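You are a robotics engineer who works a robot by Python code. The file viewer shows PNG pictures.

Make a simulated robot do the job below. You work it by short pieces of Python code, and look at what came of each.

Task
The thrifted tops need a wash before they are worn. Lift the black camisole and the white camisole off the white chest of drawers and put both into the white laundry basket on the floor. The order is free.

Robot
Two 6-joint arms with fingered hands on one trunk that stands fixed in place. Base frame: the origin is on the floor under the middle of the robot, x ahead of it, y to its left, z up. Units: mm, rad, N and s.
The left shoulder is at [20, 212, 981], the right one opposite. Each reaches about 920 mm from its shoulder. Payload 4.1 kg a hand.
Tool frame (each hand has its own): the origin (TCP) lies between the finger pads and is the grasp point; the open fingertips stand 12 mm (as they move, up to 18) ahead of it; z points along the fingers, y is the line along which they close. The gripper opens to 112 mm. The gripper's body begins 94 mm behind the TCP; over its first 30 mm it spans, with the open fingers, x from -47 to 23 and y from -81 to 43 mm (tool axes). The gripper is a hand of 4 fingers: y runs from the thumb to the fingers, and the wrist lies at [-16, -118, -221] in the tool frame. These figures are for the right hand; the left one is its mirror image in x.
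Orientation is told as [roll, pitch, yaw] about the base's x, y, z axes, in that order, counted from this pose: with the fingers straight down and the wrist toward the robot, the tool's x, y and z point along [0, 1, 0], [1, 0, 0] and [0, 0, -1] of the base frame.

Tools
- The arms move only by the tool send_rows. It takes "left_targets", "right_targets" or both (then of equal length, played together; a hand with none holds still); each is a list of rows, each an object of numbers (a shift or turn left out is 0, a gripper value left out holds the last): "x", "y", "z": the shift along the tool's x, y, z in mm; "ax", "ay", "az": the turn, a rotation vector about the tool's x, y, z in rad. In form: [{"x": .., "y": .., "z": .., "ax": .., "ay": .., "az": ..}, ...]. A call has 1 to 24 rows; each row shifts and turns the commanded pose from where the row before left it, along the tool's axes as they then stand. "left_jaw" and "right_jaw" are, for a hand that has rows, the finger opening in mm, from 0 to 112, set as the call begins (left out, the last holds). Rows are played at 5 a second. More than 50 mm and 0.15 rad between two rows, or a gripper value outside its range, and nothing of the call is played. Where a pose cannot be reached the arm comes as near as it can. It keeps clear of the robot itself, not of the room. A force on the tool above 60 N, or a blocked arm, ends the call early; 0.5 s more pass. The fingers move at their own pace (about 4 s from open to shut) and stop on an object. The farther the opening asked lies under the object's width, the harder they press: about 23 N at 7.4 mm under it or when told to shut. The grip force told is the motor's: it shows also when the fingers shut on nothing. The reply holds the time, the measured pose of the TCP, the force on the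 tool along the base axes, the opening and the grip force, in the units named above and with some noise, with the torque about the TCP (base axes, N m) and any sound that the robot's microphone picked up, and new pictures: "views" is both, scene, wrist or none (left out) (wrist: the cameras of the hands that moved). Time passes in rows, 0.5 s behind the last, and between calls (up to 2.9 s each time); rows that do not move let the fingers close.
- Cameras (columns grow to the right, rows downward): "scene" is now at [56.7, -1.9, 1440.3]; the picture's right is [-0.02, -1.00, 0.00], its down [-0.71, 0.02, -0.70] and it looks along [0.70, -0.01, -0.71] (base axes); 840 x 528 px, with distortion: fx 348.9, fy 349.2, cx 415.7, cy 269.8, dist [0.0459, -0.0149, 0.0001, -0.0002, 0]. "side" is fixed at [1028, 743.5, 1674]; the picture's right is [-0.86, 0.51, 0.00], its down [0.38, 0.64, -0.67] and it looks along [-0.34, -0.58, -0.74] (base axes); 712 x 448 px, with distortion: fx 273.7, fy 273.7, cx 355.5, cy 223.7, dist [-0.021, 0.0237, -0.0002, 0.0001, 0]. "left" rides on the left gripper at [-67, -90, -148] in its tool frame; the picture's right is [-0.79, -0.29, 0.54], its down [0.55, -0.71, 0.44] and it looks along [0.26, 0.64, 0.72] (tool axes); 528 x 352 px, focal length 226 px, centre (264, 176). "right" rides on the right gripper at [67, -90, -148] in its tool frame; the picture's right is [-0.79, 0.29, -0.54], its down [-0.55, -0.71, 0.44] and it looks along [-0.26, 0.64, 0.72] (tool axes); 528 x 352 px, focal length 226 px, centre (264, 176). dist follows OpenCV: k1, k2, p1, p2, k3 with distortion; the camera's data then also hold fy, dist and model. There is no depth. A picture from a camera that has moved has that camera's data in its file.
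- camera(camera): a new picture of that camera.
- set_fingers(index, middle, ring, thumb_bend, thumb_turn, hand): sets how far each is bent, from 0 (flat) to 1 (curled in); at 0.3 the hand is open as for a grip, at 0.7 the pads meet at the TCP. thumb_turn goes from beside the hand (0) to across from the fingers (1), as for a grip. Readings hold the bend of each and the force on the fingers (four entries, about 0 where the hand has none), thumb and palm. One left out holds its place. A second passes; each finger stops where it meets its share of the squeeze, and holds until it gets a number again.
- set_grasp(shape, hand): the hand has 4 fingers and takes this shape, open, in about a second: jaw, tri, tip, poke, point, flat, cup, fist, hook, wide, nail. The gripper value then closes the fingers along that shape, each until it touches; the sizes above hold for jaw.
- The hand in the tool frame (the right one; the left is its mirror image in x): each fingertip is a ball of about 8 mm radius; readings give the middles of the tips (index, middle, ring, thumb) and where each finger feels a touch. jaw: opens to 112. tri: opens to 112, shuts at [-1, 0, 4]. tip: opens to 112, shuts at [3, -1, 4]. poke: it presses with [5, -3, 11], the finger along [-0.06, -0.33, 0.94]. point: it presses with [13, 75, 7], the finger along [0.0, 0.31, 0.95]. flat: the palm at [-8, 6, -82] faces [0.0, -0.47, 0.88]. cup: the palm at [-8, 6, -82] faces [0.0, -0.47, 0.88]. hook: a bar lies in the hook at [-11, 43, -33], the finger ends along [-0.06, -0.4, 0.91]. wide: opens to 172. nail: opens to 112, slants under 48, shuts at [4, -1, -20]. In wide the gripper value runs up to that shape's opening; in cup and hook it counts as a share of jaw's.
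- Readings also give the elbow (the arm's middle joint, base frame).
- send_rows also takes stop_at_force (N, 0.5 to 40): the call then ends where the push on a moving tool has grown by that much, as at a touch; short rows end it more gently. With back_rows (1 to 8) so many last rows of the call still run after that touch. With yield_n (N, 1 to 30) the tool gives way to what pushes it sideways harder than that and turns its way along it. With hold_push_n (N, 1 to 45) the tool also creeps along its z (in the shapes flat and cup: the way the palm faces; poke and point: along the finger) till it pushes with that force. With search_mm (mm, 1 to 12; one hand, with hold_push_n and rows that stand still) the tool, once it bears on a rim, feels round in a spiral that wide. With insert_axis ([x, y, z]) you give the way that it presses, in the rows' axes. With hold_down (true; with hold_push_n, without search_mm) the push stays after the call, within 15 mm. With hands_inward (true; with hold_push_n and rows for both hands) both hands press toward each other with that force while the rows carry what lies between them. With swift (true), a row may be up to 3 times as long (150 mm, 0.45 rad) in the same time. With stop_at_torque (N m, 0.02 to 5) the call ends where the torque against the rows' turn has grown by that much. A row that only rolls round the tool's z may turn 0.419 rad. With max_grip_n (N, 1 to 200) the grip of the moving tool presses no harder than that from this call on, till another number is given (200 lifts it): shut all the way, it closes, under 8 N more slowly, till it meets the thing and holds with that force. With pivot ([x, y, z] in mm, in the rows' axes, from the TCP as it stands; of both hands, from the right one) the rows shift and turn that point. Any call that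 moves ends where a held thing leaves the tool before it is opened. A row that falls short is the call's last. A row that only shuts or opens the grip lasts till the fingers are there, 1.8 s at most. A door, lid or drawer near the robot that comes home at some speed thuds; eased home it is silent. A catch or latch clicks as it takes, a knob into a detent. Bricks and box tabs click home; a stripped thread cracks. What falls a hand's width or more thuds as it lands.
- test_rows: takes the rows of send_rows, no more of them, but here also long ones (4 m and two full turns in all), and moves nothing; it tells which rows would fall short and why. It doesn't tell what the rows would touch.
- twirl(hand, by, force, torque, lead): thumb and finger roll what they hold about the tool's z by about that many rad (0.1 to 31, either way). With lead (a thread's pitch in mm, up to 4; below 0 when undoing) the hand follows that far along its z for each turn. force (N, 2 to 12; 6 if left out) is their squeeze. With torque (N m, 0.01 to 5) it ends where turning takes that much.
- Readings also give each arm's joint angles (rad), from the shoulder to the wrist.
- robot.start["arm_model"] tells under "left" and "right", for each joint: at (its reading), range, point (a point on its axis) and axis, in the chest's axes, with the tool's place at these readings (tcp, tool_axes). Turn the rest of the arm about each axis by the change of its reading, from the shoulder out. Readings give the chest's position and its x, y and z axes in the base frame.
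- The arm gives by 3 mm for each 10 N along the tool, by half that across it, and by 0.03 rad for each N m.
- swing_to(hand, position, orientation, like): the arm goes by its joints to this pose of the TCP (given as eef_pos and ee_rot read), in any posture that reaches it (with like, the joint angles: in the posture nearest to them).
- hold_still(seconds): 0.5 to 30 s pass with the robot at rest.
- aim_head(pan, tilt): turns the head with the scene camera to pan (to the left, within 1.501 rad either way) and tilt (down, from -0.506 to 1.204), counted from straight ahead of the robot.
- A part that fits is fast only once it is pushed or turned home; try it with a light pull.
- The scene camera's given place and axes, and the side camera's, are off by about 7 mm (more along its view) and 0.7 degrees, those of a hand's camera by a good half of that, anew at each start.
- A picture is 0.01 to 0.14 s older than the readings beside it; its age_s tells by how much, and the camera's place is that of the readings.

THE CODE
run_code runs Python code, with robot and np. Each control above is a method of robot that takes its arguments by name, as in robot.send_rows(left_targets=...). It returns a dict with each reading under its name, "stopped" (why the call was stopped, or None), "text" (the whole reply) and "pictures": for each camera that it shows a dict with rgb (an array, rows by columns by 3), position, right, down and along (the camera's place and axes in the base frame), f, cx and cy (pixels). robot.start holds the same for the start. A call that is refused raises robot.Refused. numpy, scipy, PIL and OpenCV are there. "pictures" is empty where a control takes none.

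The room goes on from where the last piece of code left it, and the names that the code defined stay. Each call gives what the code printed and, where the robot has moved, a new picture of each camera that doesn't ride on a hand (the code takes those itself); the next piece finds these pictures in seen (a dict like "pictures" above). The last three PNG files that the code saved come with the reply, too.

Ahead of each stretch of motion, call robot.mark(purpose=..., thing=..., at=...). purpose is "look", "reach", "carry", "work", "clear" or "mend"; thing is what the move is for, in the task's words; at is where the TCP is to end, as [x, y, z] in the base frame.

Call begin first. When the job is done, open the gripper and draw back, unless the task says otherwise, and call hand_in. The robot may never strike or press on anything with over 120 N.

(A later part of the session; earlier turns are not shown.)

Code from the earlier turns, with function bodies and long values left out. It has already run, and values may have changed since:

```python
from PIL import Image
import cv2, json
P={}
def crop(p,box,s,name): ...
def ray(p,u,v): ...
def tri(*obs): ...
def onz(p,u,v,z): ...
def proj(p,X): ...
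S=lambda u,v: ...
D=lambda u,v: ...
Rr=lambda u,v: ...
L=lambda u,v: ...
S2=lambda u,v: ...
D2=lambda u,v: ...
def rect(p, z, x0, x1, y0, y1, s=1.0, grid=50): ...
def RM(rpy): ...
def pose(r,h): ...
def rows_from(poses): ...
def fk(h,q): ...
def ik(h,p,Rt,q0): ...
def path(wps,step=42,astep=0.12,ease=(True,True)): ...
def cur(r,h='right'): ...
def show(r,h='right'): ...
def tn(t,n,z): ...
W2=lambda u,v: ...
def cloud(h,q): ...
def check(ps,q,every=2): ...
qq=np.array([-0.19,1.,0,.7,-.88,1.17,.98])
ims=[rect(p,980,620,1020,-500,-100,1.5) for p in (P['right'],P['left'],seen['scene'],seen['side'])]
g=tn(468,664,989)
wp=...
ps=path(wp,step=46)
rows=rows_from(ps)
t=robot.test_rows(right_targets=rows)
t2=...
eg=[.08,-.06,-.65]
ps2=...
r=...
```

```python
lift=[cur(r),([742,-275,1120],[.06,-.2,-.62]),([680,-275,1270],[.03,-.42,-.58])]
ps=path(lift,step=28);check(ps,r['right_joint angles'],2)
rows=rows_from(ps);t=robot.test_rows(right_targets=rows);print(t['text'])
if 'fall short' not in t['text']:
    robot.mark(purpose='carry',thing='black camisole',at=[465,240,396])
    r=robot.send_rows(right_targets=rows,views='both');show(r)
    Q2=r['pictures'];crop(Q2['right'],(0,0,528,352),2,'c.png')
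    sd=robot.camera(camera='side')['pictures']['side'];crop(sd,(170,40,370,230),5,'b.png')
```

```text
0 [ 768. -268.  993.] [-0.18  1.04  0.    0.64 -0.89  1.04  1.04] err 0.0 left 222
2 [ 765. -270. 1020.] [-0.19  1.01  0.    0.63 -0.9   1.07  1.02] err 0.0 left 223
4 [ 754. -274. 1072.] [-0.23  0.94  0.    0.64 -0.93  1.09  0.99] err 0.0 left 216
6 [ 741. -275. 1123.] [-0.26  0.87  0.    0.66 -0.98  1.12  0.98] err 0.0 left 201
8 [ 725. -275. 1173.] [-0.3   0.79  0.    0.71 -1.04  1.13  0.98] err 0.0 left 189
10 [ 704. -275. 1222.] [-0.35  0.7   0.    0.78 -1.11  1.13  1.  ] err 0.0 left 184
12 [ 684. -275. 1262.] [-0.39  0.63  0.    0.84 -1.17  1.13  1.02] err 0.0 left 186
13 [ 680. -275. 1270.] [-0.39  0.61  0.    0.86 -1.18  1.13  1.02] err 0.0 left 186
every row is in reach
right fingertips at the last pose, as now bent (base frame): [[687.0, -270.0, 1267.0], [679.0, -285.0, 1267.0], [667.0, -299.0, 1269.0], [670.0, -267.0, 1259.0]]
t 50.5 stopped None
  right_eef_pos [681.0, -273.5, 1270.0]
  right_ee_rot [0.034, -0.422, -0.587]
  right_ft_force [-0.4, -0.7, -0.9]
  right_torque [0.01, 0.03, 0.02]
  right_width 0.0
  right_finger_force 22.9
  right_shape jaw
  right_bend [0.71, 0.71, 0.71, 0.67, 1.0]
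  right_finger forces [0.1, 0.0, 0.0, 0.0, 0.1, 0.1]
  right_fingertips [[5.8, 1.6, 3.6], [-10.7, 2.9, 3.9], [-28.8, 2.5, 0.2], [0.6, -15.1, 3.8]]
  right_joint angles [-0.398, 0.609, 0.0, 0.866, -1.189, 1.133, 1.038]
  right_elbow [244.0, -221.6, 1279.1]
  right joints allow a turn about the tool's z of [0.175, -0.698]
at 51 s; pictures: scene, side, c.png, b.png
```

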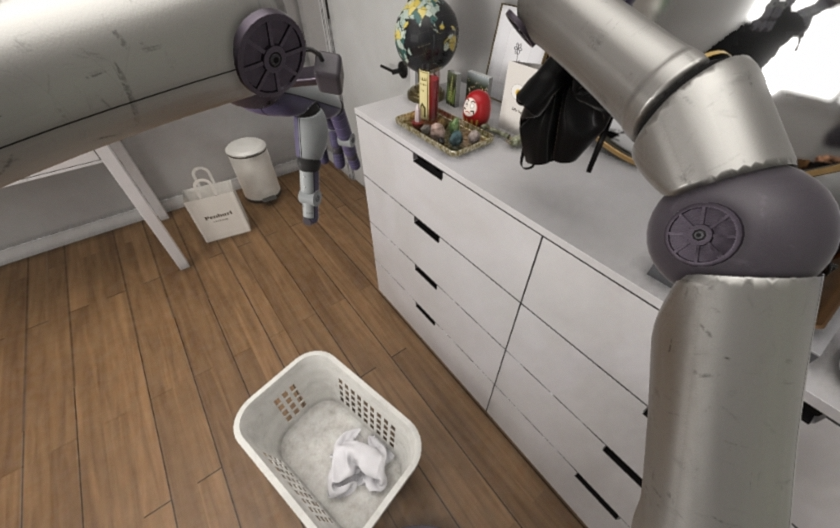

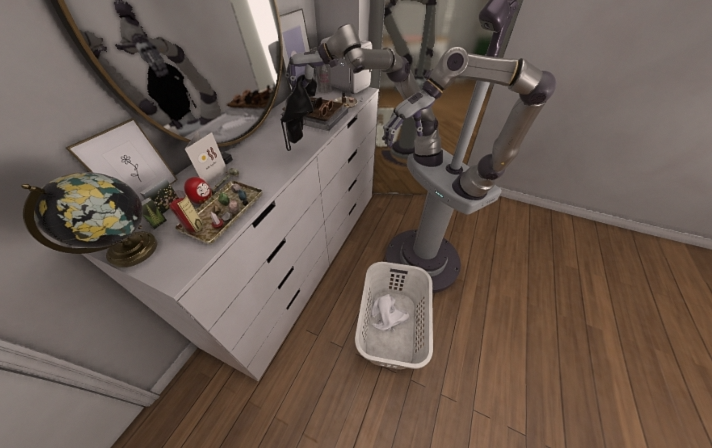

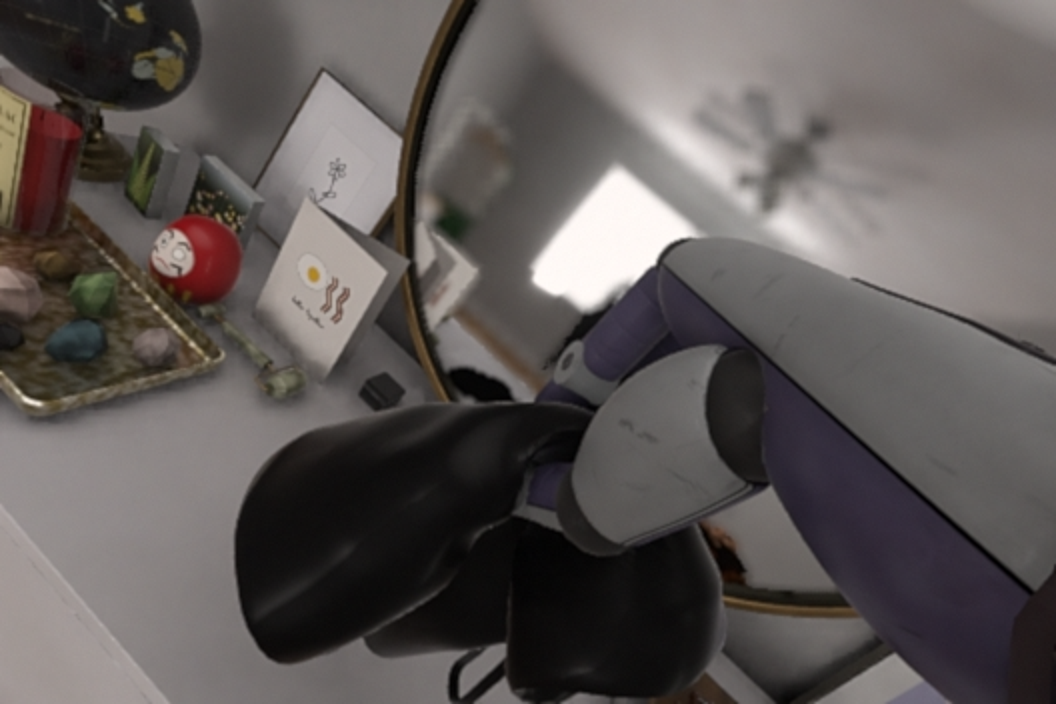

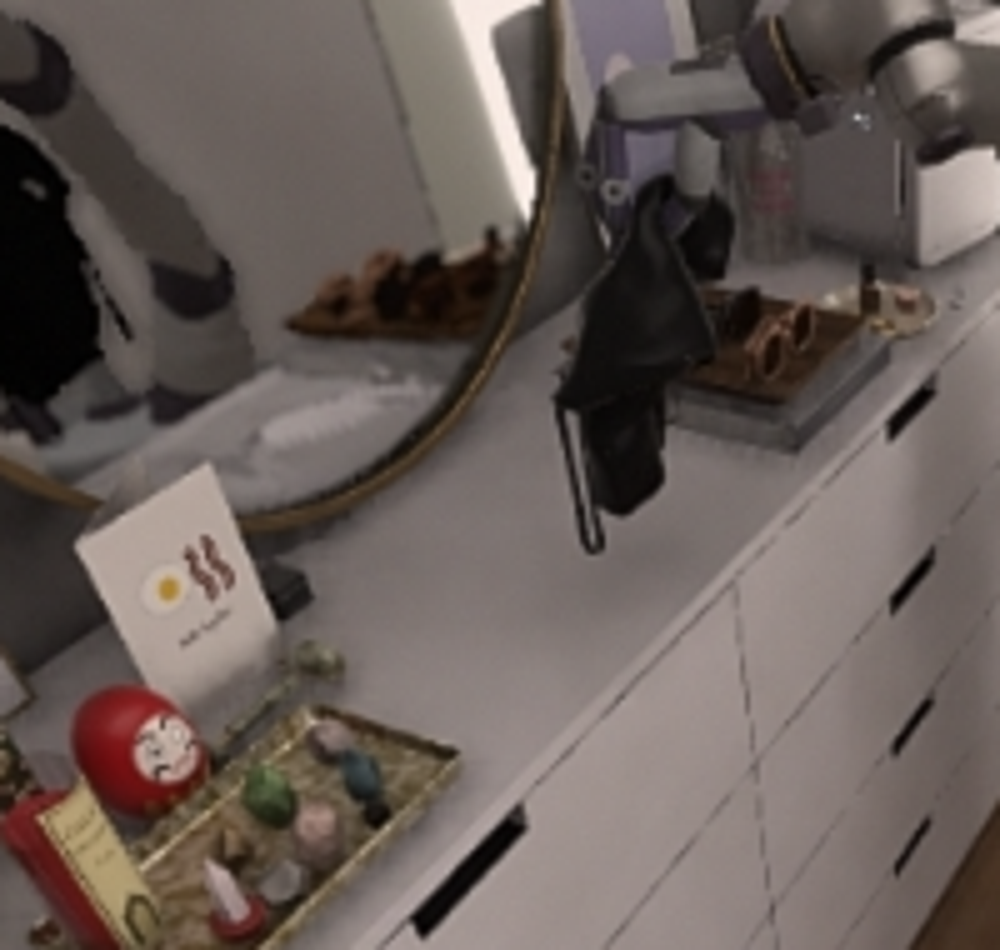

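```python
carry=[cur(r),([560,-195,1255],[0.02,-.32,-.5]),([500,-130,1120],[0,-.2,-.4]),([478,-50,900],[0,-.12,-.3]),([462,120,730],[0.03,-.03,-.15]),([455,238,625],[0.08,0.05,-.03])]
down=[carry[-1],([455,238,394],[.25,.18,.08])]
ps=path(carry,step=46);print(len(ps)-1);pd=path(down,step=30)
q=check(ps,r['right_joint angles'],3);check(pd,q,3)
t=robot.test_rows(right_targets=rows_from([(np.array(p,float),RM(e)) for p,e in carry+down[1:]]));print(t['text'])
if 'fall short' not in t['text'] and len(ps)<=25:
    robot.mark(purpose='carry',thing='black camisole',at=[455,238,394])
    r=robot.send_rows(right_targets=rows_from(ps),views='wrist');print(r['stopped'],r['right_eef_pos'])
    crop(r['pictures']['right'],(0,0,528,352),2,'a.png')
    if not r['stopped']:
        r=robot.send_rows(right_targets=rows_from(pd),views='wrist');show(r)
        crop(r['pictures']['right'],(0,0,528,352),2,'c.png')
    sd=robot.camera(camera='side')['pictures']['side'];crop(sd,(300,150,500,390),4,'b.png')
```

```text
23
0 [ 681. -274. 1270.] [-0.4   0.61  0.    0.85 -1.19  1.14  1.03] err 0.0 left 185
3 [ 602. -226. 1265.] [-0.53  0.38  0.    1.29 -1.22  1.18  1.23] err 0.0 left 161
6 [ 521. -159. 1197.] [-0.67  0.23  0.    1.72 -1.17  1.18  1.45] err 0.0 left 91
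9 [ 493. -113. 1073.] [-0.66  0.25  0.    2.09 -1.3   0.99  1.79] err 0.0 left 76
12 [482. -71. 946.] [-0.59  0.43  0.    2.33 -1.65  0.85  2.25] err 0.0 left 106
15 [472.   2. 835.] [-0.59  0.73  0.    2.33 -1.92  0.84  2.6 ] err 0.0 left 118
18 [463. 103. 746.] [-0.68  1.04  0.    2.13 -1.98  0.81  2.72] err 0.0 left 98
21 [457. 202. 656.] [-0.75  1.34  0.    1.81 -1.97  0.7   2.7 ] err 0.0 left 91
23 [455. 238. 625.] [-0.77  1.44  0.    1.67 -1.94  0.65  2.64] err 0.0 left 99
0 [455. 238. 625.] [-0.77  1.44  0.    1.67 -1.94  0.65  2.64] err 0.0 left 99
3 [455. 238. 567.] [-0.69  1.56  0.    1.59 -2.11  0.61  2.75] err 0.0 left 131
6 [455. 238. 481.] [-0.57  1.76  0.    1.38 -2.31  0.53  2.82] err 0.0 left 204
9 [455. 238. 404.] [-0.46  1.98  0.    1.09 -2.39  0.41  2.78] err 0.0 left 239
10 [455. 238. 394.] [-0.45  2.01  0.    1.04 -2.38  0.39  2.77] err 0.0 left 240
every row is in reach
right fingertips at the last pose, as now bent (base frame): [[451.0, 241.0, 390.0], [452.0, 225.0, 386.0], [454.0, 207.0, 384.0], [434.0, 234.0, 392.0]]
None [451.0, 233.1, 625.9]
t 61.3 stopped None
  right_eef_pos [448.9, 233.1, 392.6]
  right_ee_rot [0.247, 0.18, 0.087]
  right_ft_force [-0.5, 0.2, -0.3]
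  right_torque [0.04, -0.02, 0.02]
  right_width 0.0
  right_finger_force 23.0
  right_shape jaw
  right_bend [0.71, 0.72, 0.72, 0.67, 1.0]
  right_finger forces [0.0, 0.0, 0.1, 0.0, 0.0, 0.1]
  right_fingertips [[5.8, 1.6, 3.6], [-10.7, 2.9, 3.9], [-28.9, 2.8, 0.8], [1.8, -15.1, 4.1]]
  right_joint angles [-0.449, 2.004, 0.0, 1.07, -2.417, 0.403, 2.791]
  right_elbow [310.3, -18.0, 849.3]
  right joints allow a turn about the tool's z of [0.349, -0.175]
at 62 s; pictures: scene, side, a.png, c.png, b.png
```

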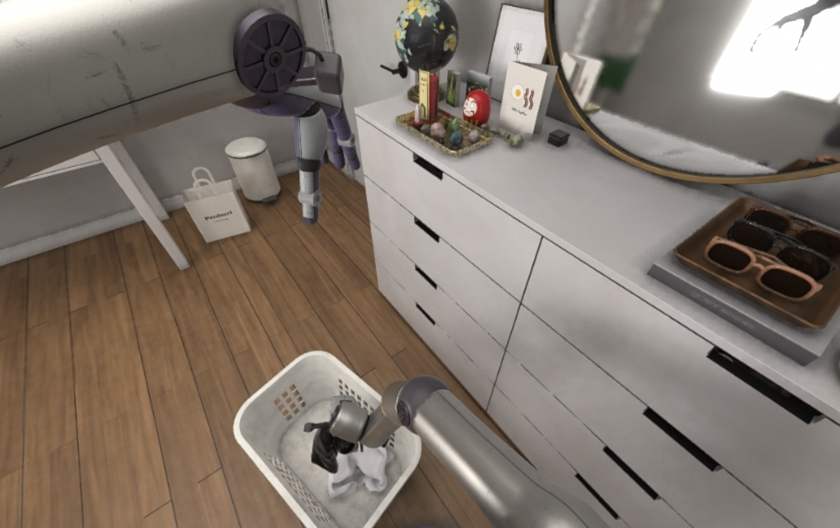

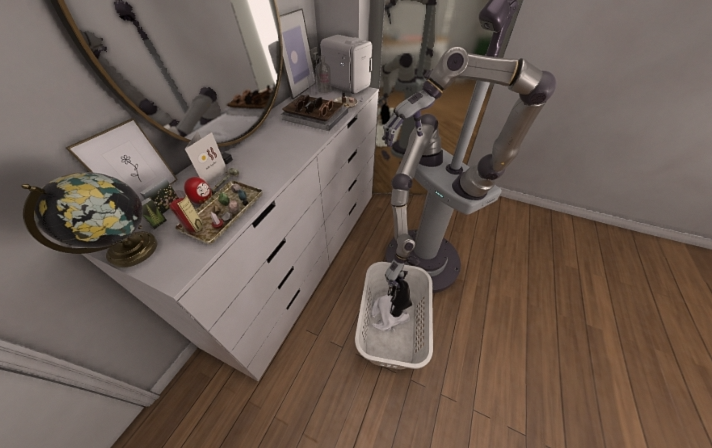

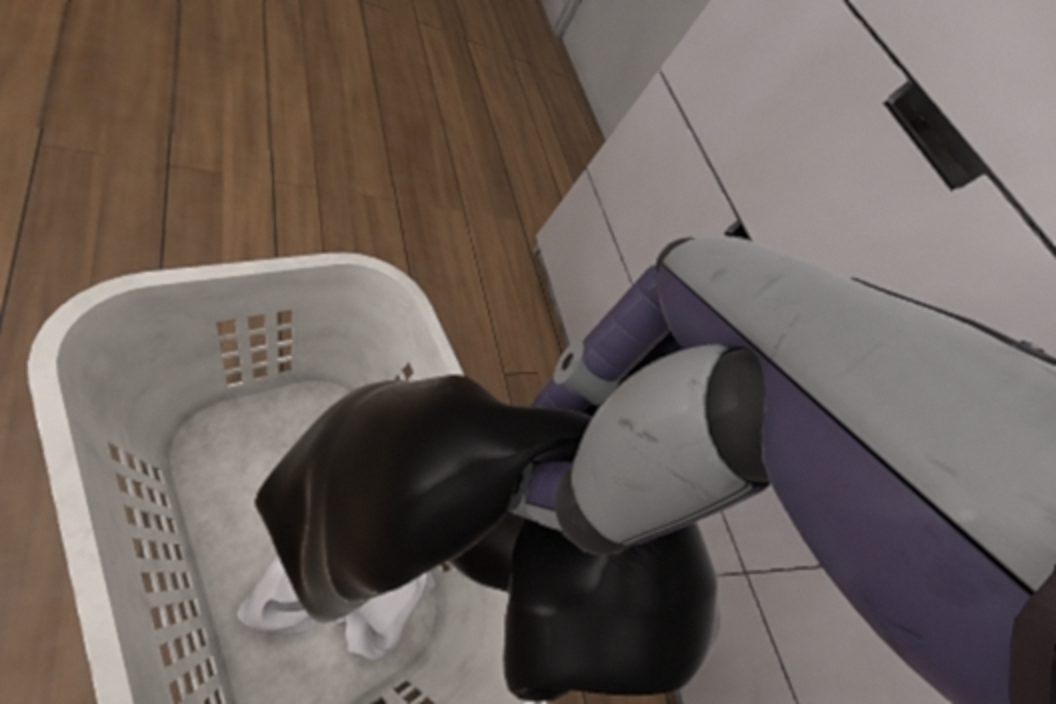

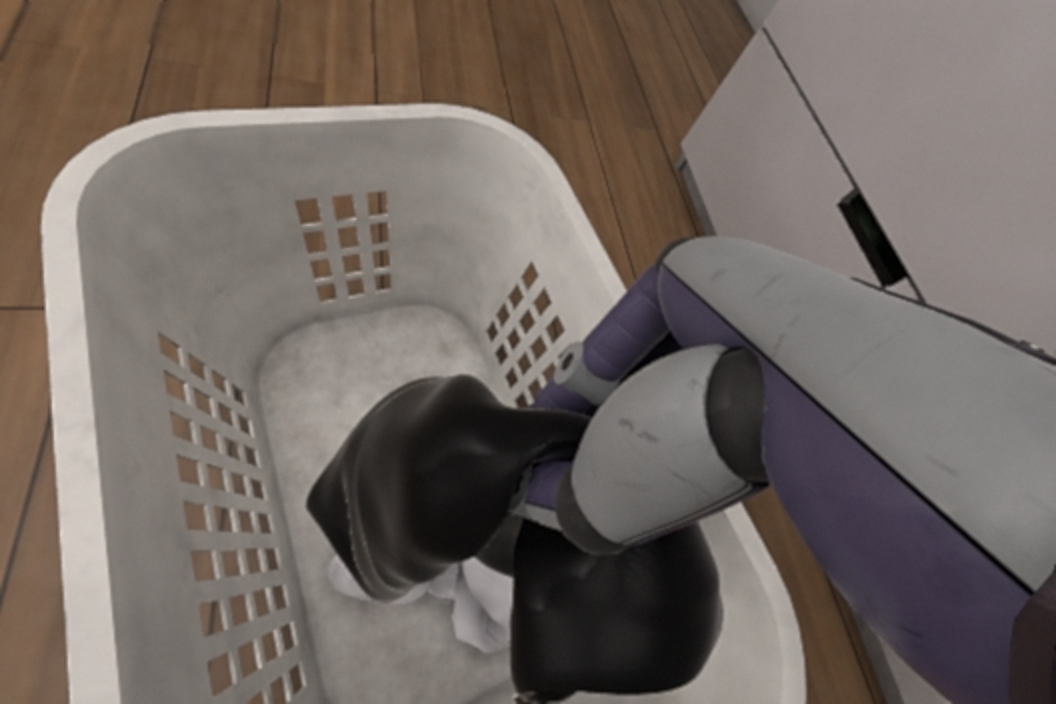

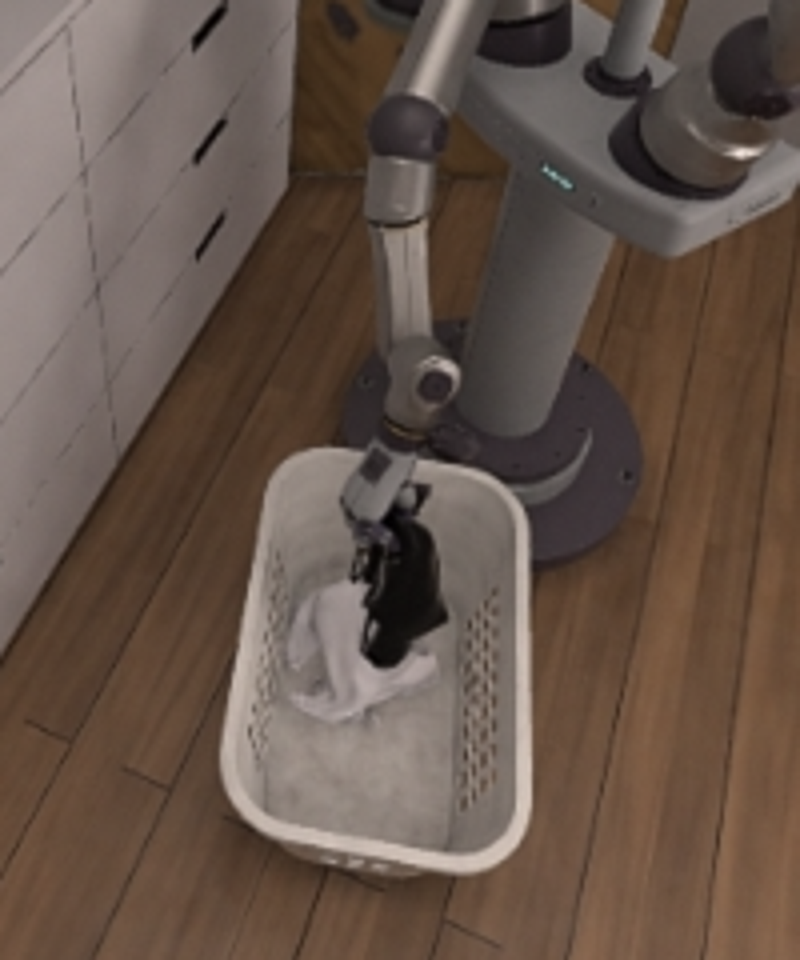

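```python
robot.mark(purpose='clear',thing='black camisole',at=[449,233,393])
r=robot.send_rows(right_targets=[{'z':0}],right_jaw=112,views='both');show(r)
crop(r['pictures']['right'],(0,0,528,352),2,'c.png')
sd=robot.camera(camera='side')['pictures']['side'];crop(sd,(300,150,500,390),4,'b.png')
```

```text
t 62.6 stopped None
  right_eef_pos [449.2, 233.1, 393.0]
  right_ee_rot [0.247, 0.18, 0.087]
  right_ft_force [0.2, -0.5, 0.5]
  right_mean force [0.13, -0.11, -0.16]
  right_torque [0.0, 0.0, -0.02]
  right_width 104.9
  right_finger_force 0.1
  right_shape jaw
  right_bend [0.3, 0.3, 0.3, 0.34, 0.98]
  right_finger forces [0.0, 0.1, 0.0, 0.0, 0.0, 0.0]
  right_fingertips [[12.4, 63.2, 4.6], [-10.8, 65.0, 4.1], [-34.2, 64.9, 1.5], [0.0, -65.1, 2.4]]
  right_joint angles [-0.447, 2.004, 0.0, 1.07, -2.419, 0.405, 2.794]
  right_elbow [310.3, -18.0, 849.3]
  right joints allow a turn about the tool's z of [0.349, -0.175]
at 63 s; pictures: scene, side, c.png, b.png
```

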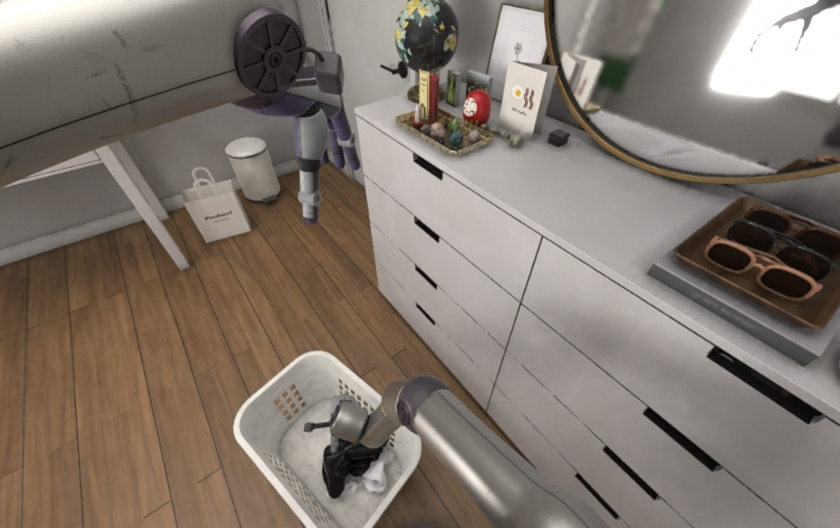

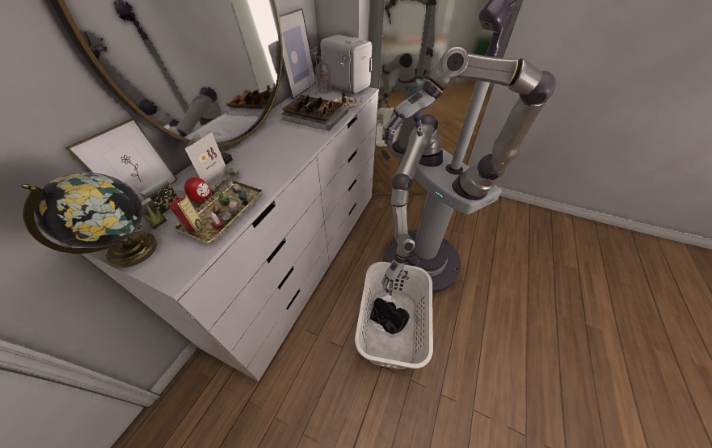

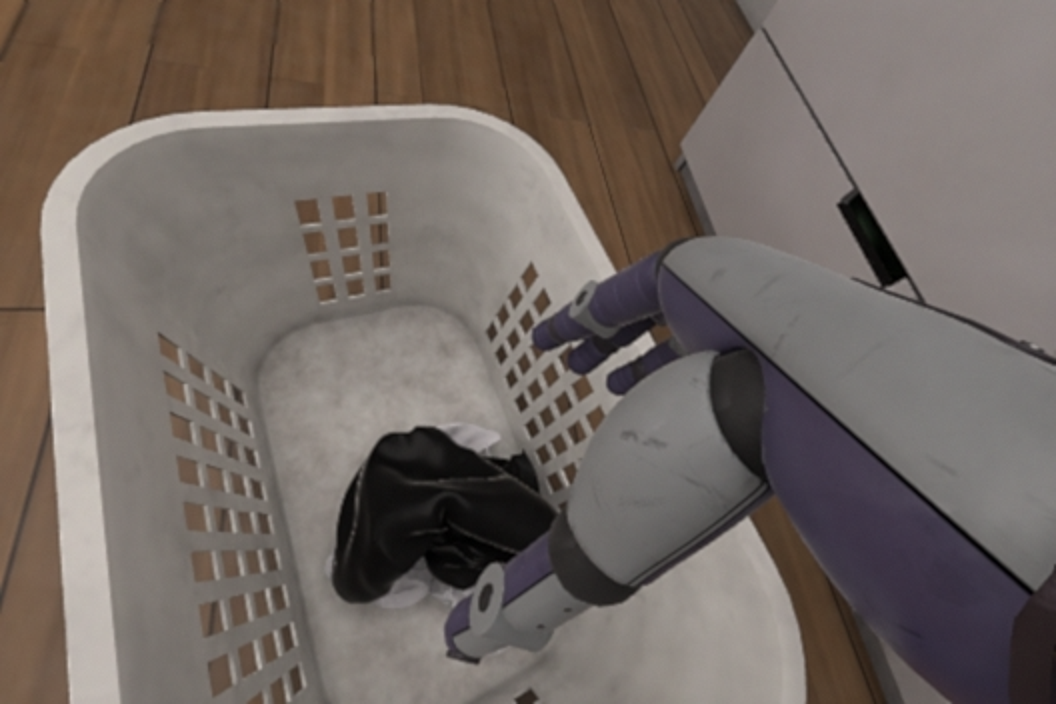

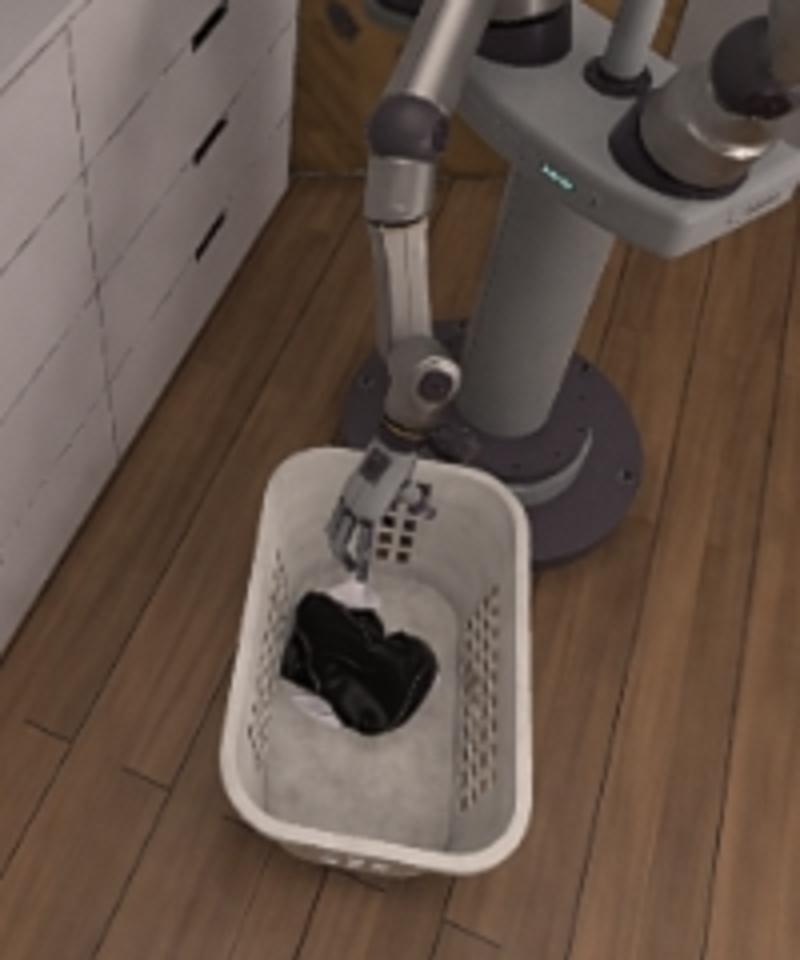

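```python
rows=rows_from(path([cur(r),([470,60,720],[.08,-.02,-.18])],step=42));t=robot.test_rows(right_targets=rows);print(t['text'])
if 'fall short' not in t['text']:
    robot.mark(purpose='clear',thing='white laundry basket',at=[470,60,720])
    r=robot.send_rows(right_targets=rows,views='both');show(r)
    crop(r['pictures']['scene'],(200,320,460,528),4,'a.png')
    Image.fromarray(np.vstack([P['scene']['rgb'][0:340,340:840],r['pictures']['scene']['rgb'][0:340,340:840]])).resize((1000,1360),Image.BICUBIC).save('b.png')
```

```text
every row is in reach
right fingertips at the last pose, as now bent (base frame): [[536.0, 61.0, 718.0], [532.0, 39.0, 716.0], [528.0, 16.0, 717.0], [407.0, 73.0, 717.0]]
t 65.6 stopped None
  right_eef_pos [470.5, 59.8, 721.2]
  right_ee_rot [0.082, -0.018, -0.182]
  right_ft_force [0.8, -0.4, 0.4]
  right_torque [0.01, 0.01, 0.02]
  right_width 110.4
  right_finger_force 0.1
  right_shape jaw
  right_bend [0.31, 0.3, 0.3, 0.3, 0.97]
  right_finger forces [0.1, 0.1, 0.0, 0.0, 0.1, 0.1]
  right_fingertips [[12.4, 63.2, 4.6], [-10.8, 65.0, 4.1], [-34.2, 64.9, 1.5], [0.0, -65.1, 2.4]]
  right_joint angles [-0.517, 1.035, 0.0, 2.203, -2.232, 0.819, 2.868]
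  right_elbow [314.5, -108.7, 1189.4]
  right joints allow a turn about the tool's z of [1.745, -0.524]
at 66 s; pictures: scene, side, a.png, b.png
```

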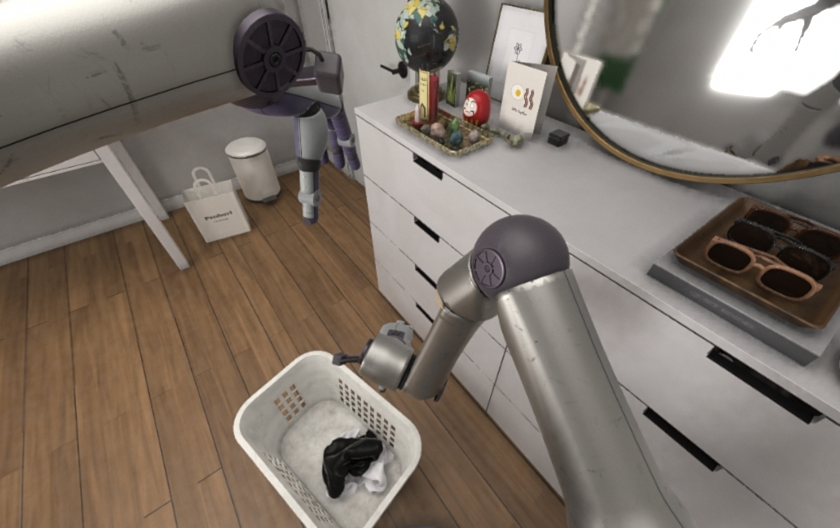

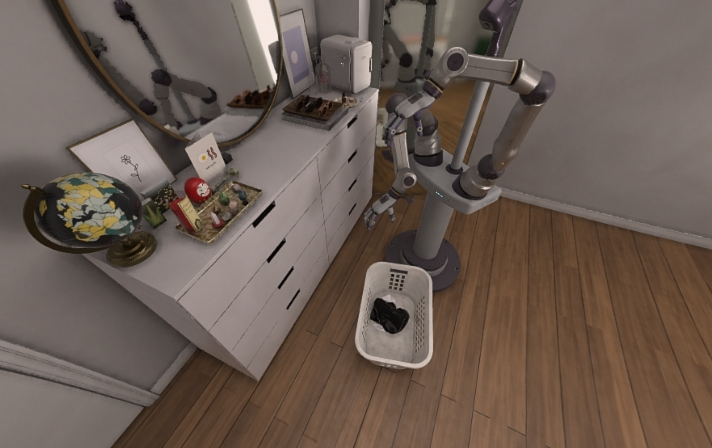

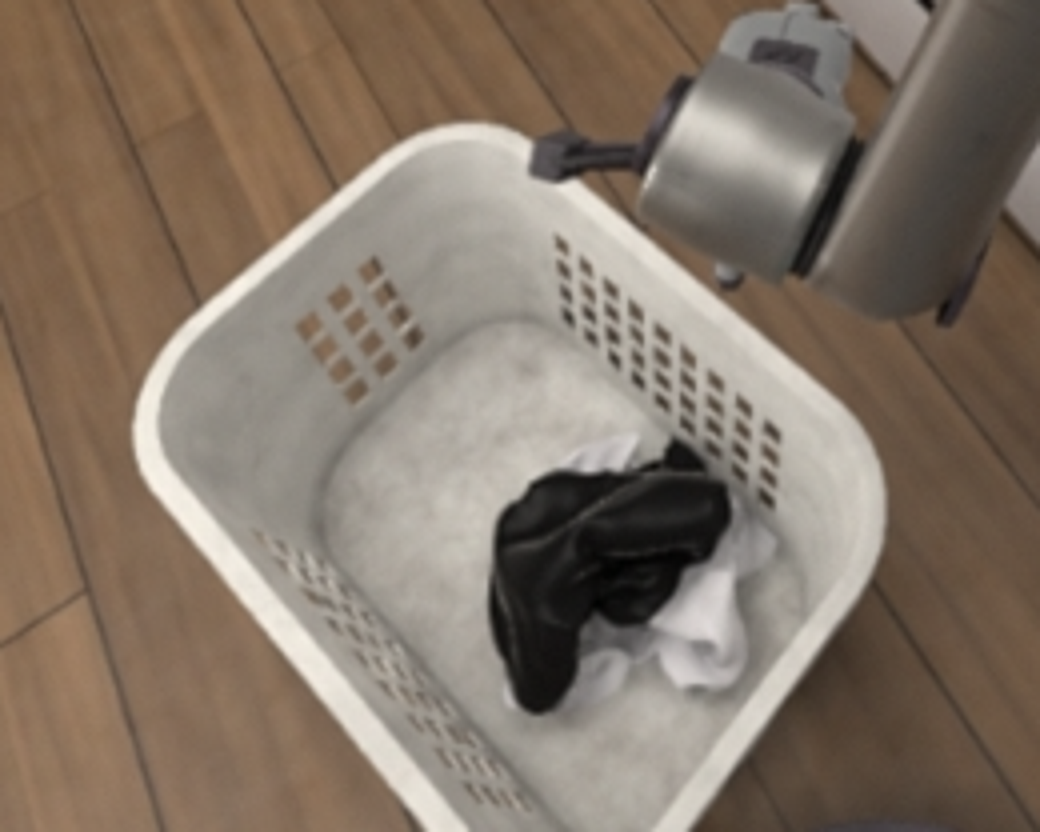

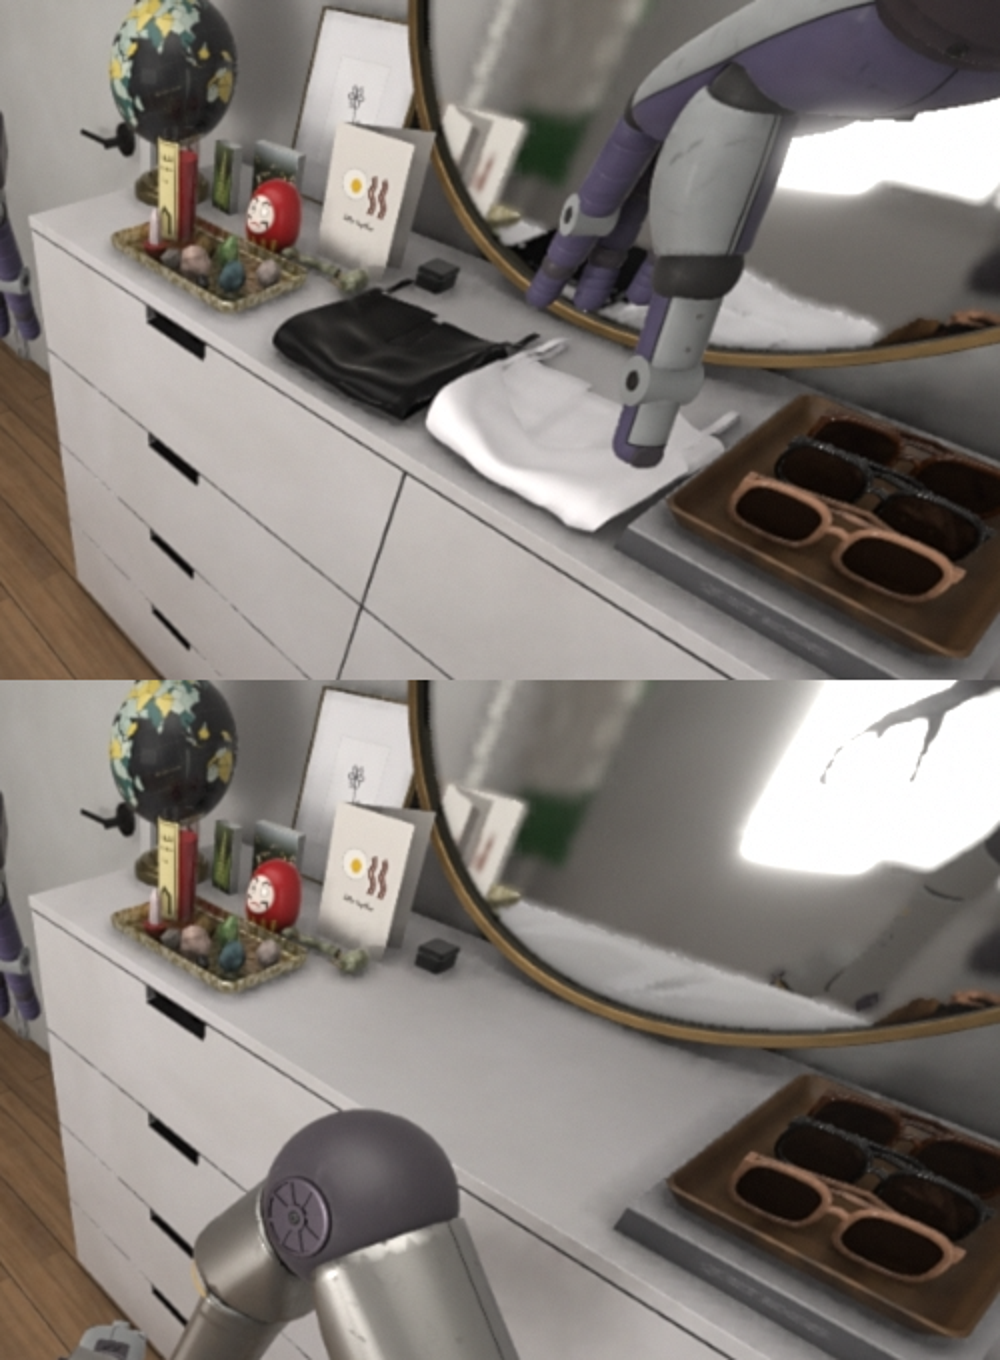

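Request:
hand_in()

```text
Handed in.
```

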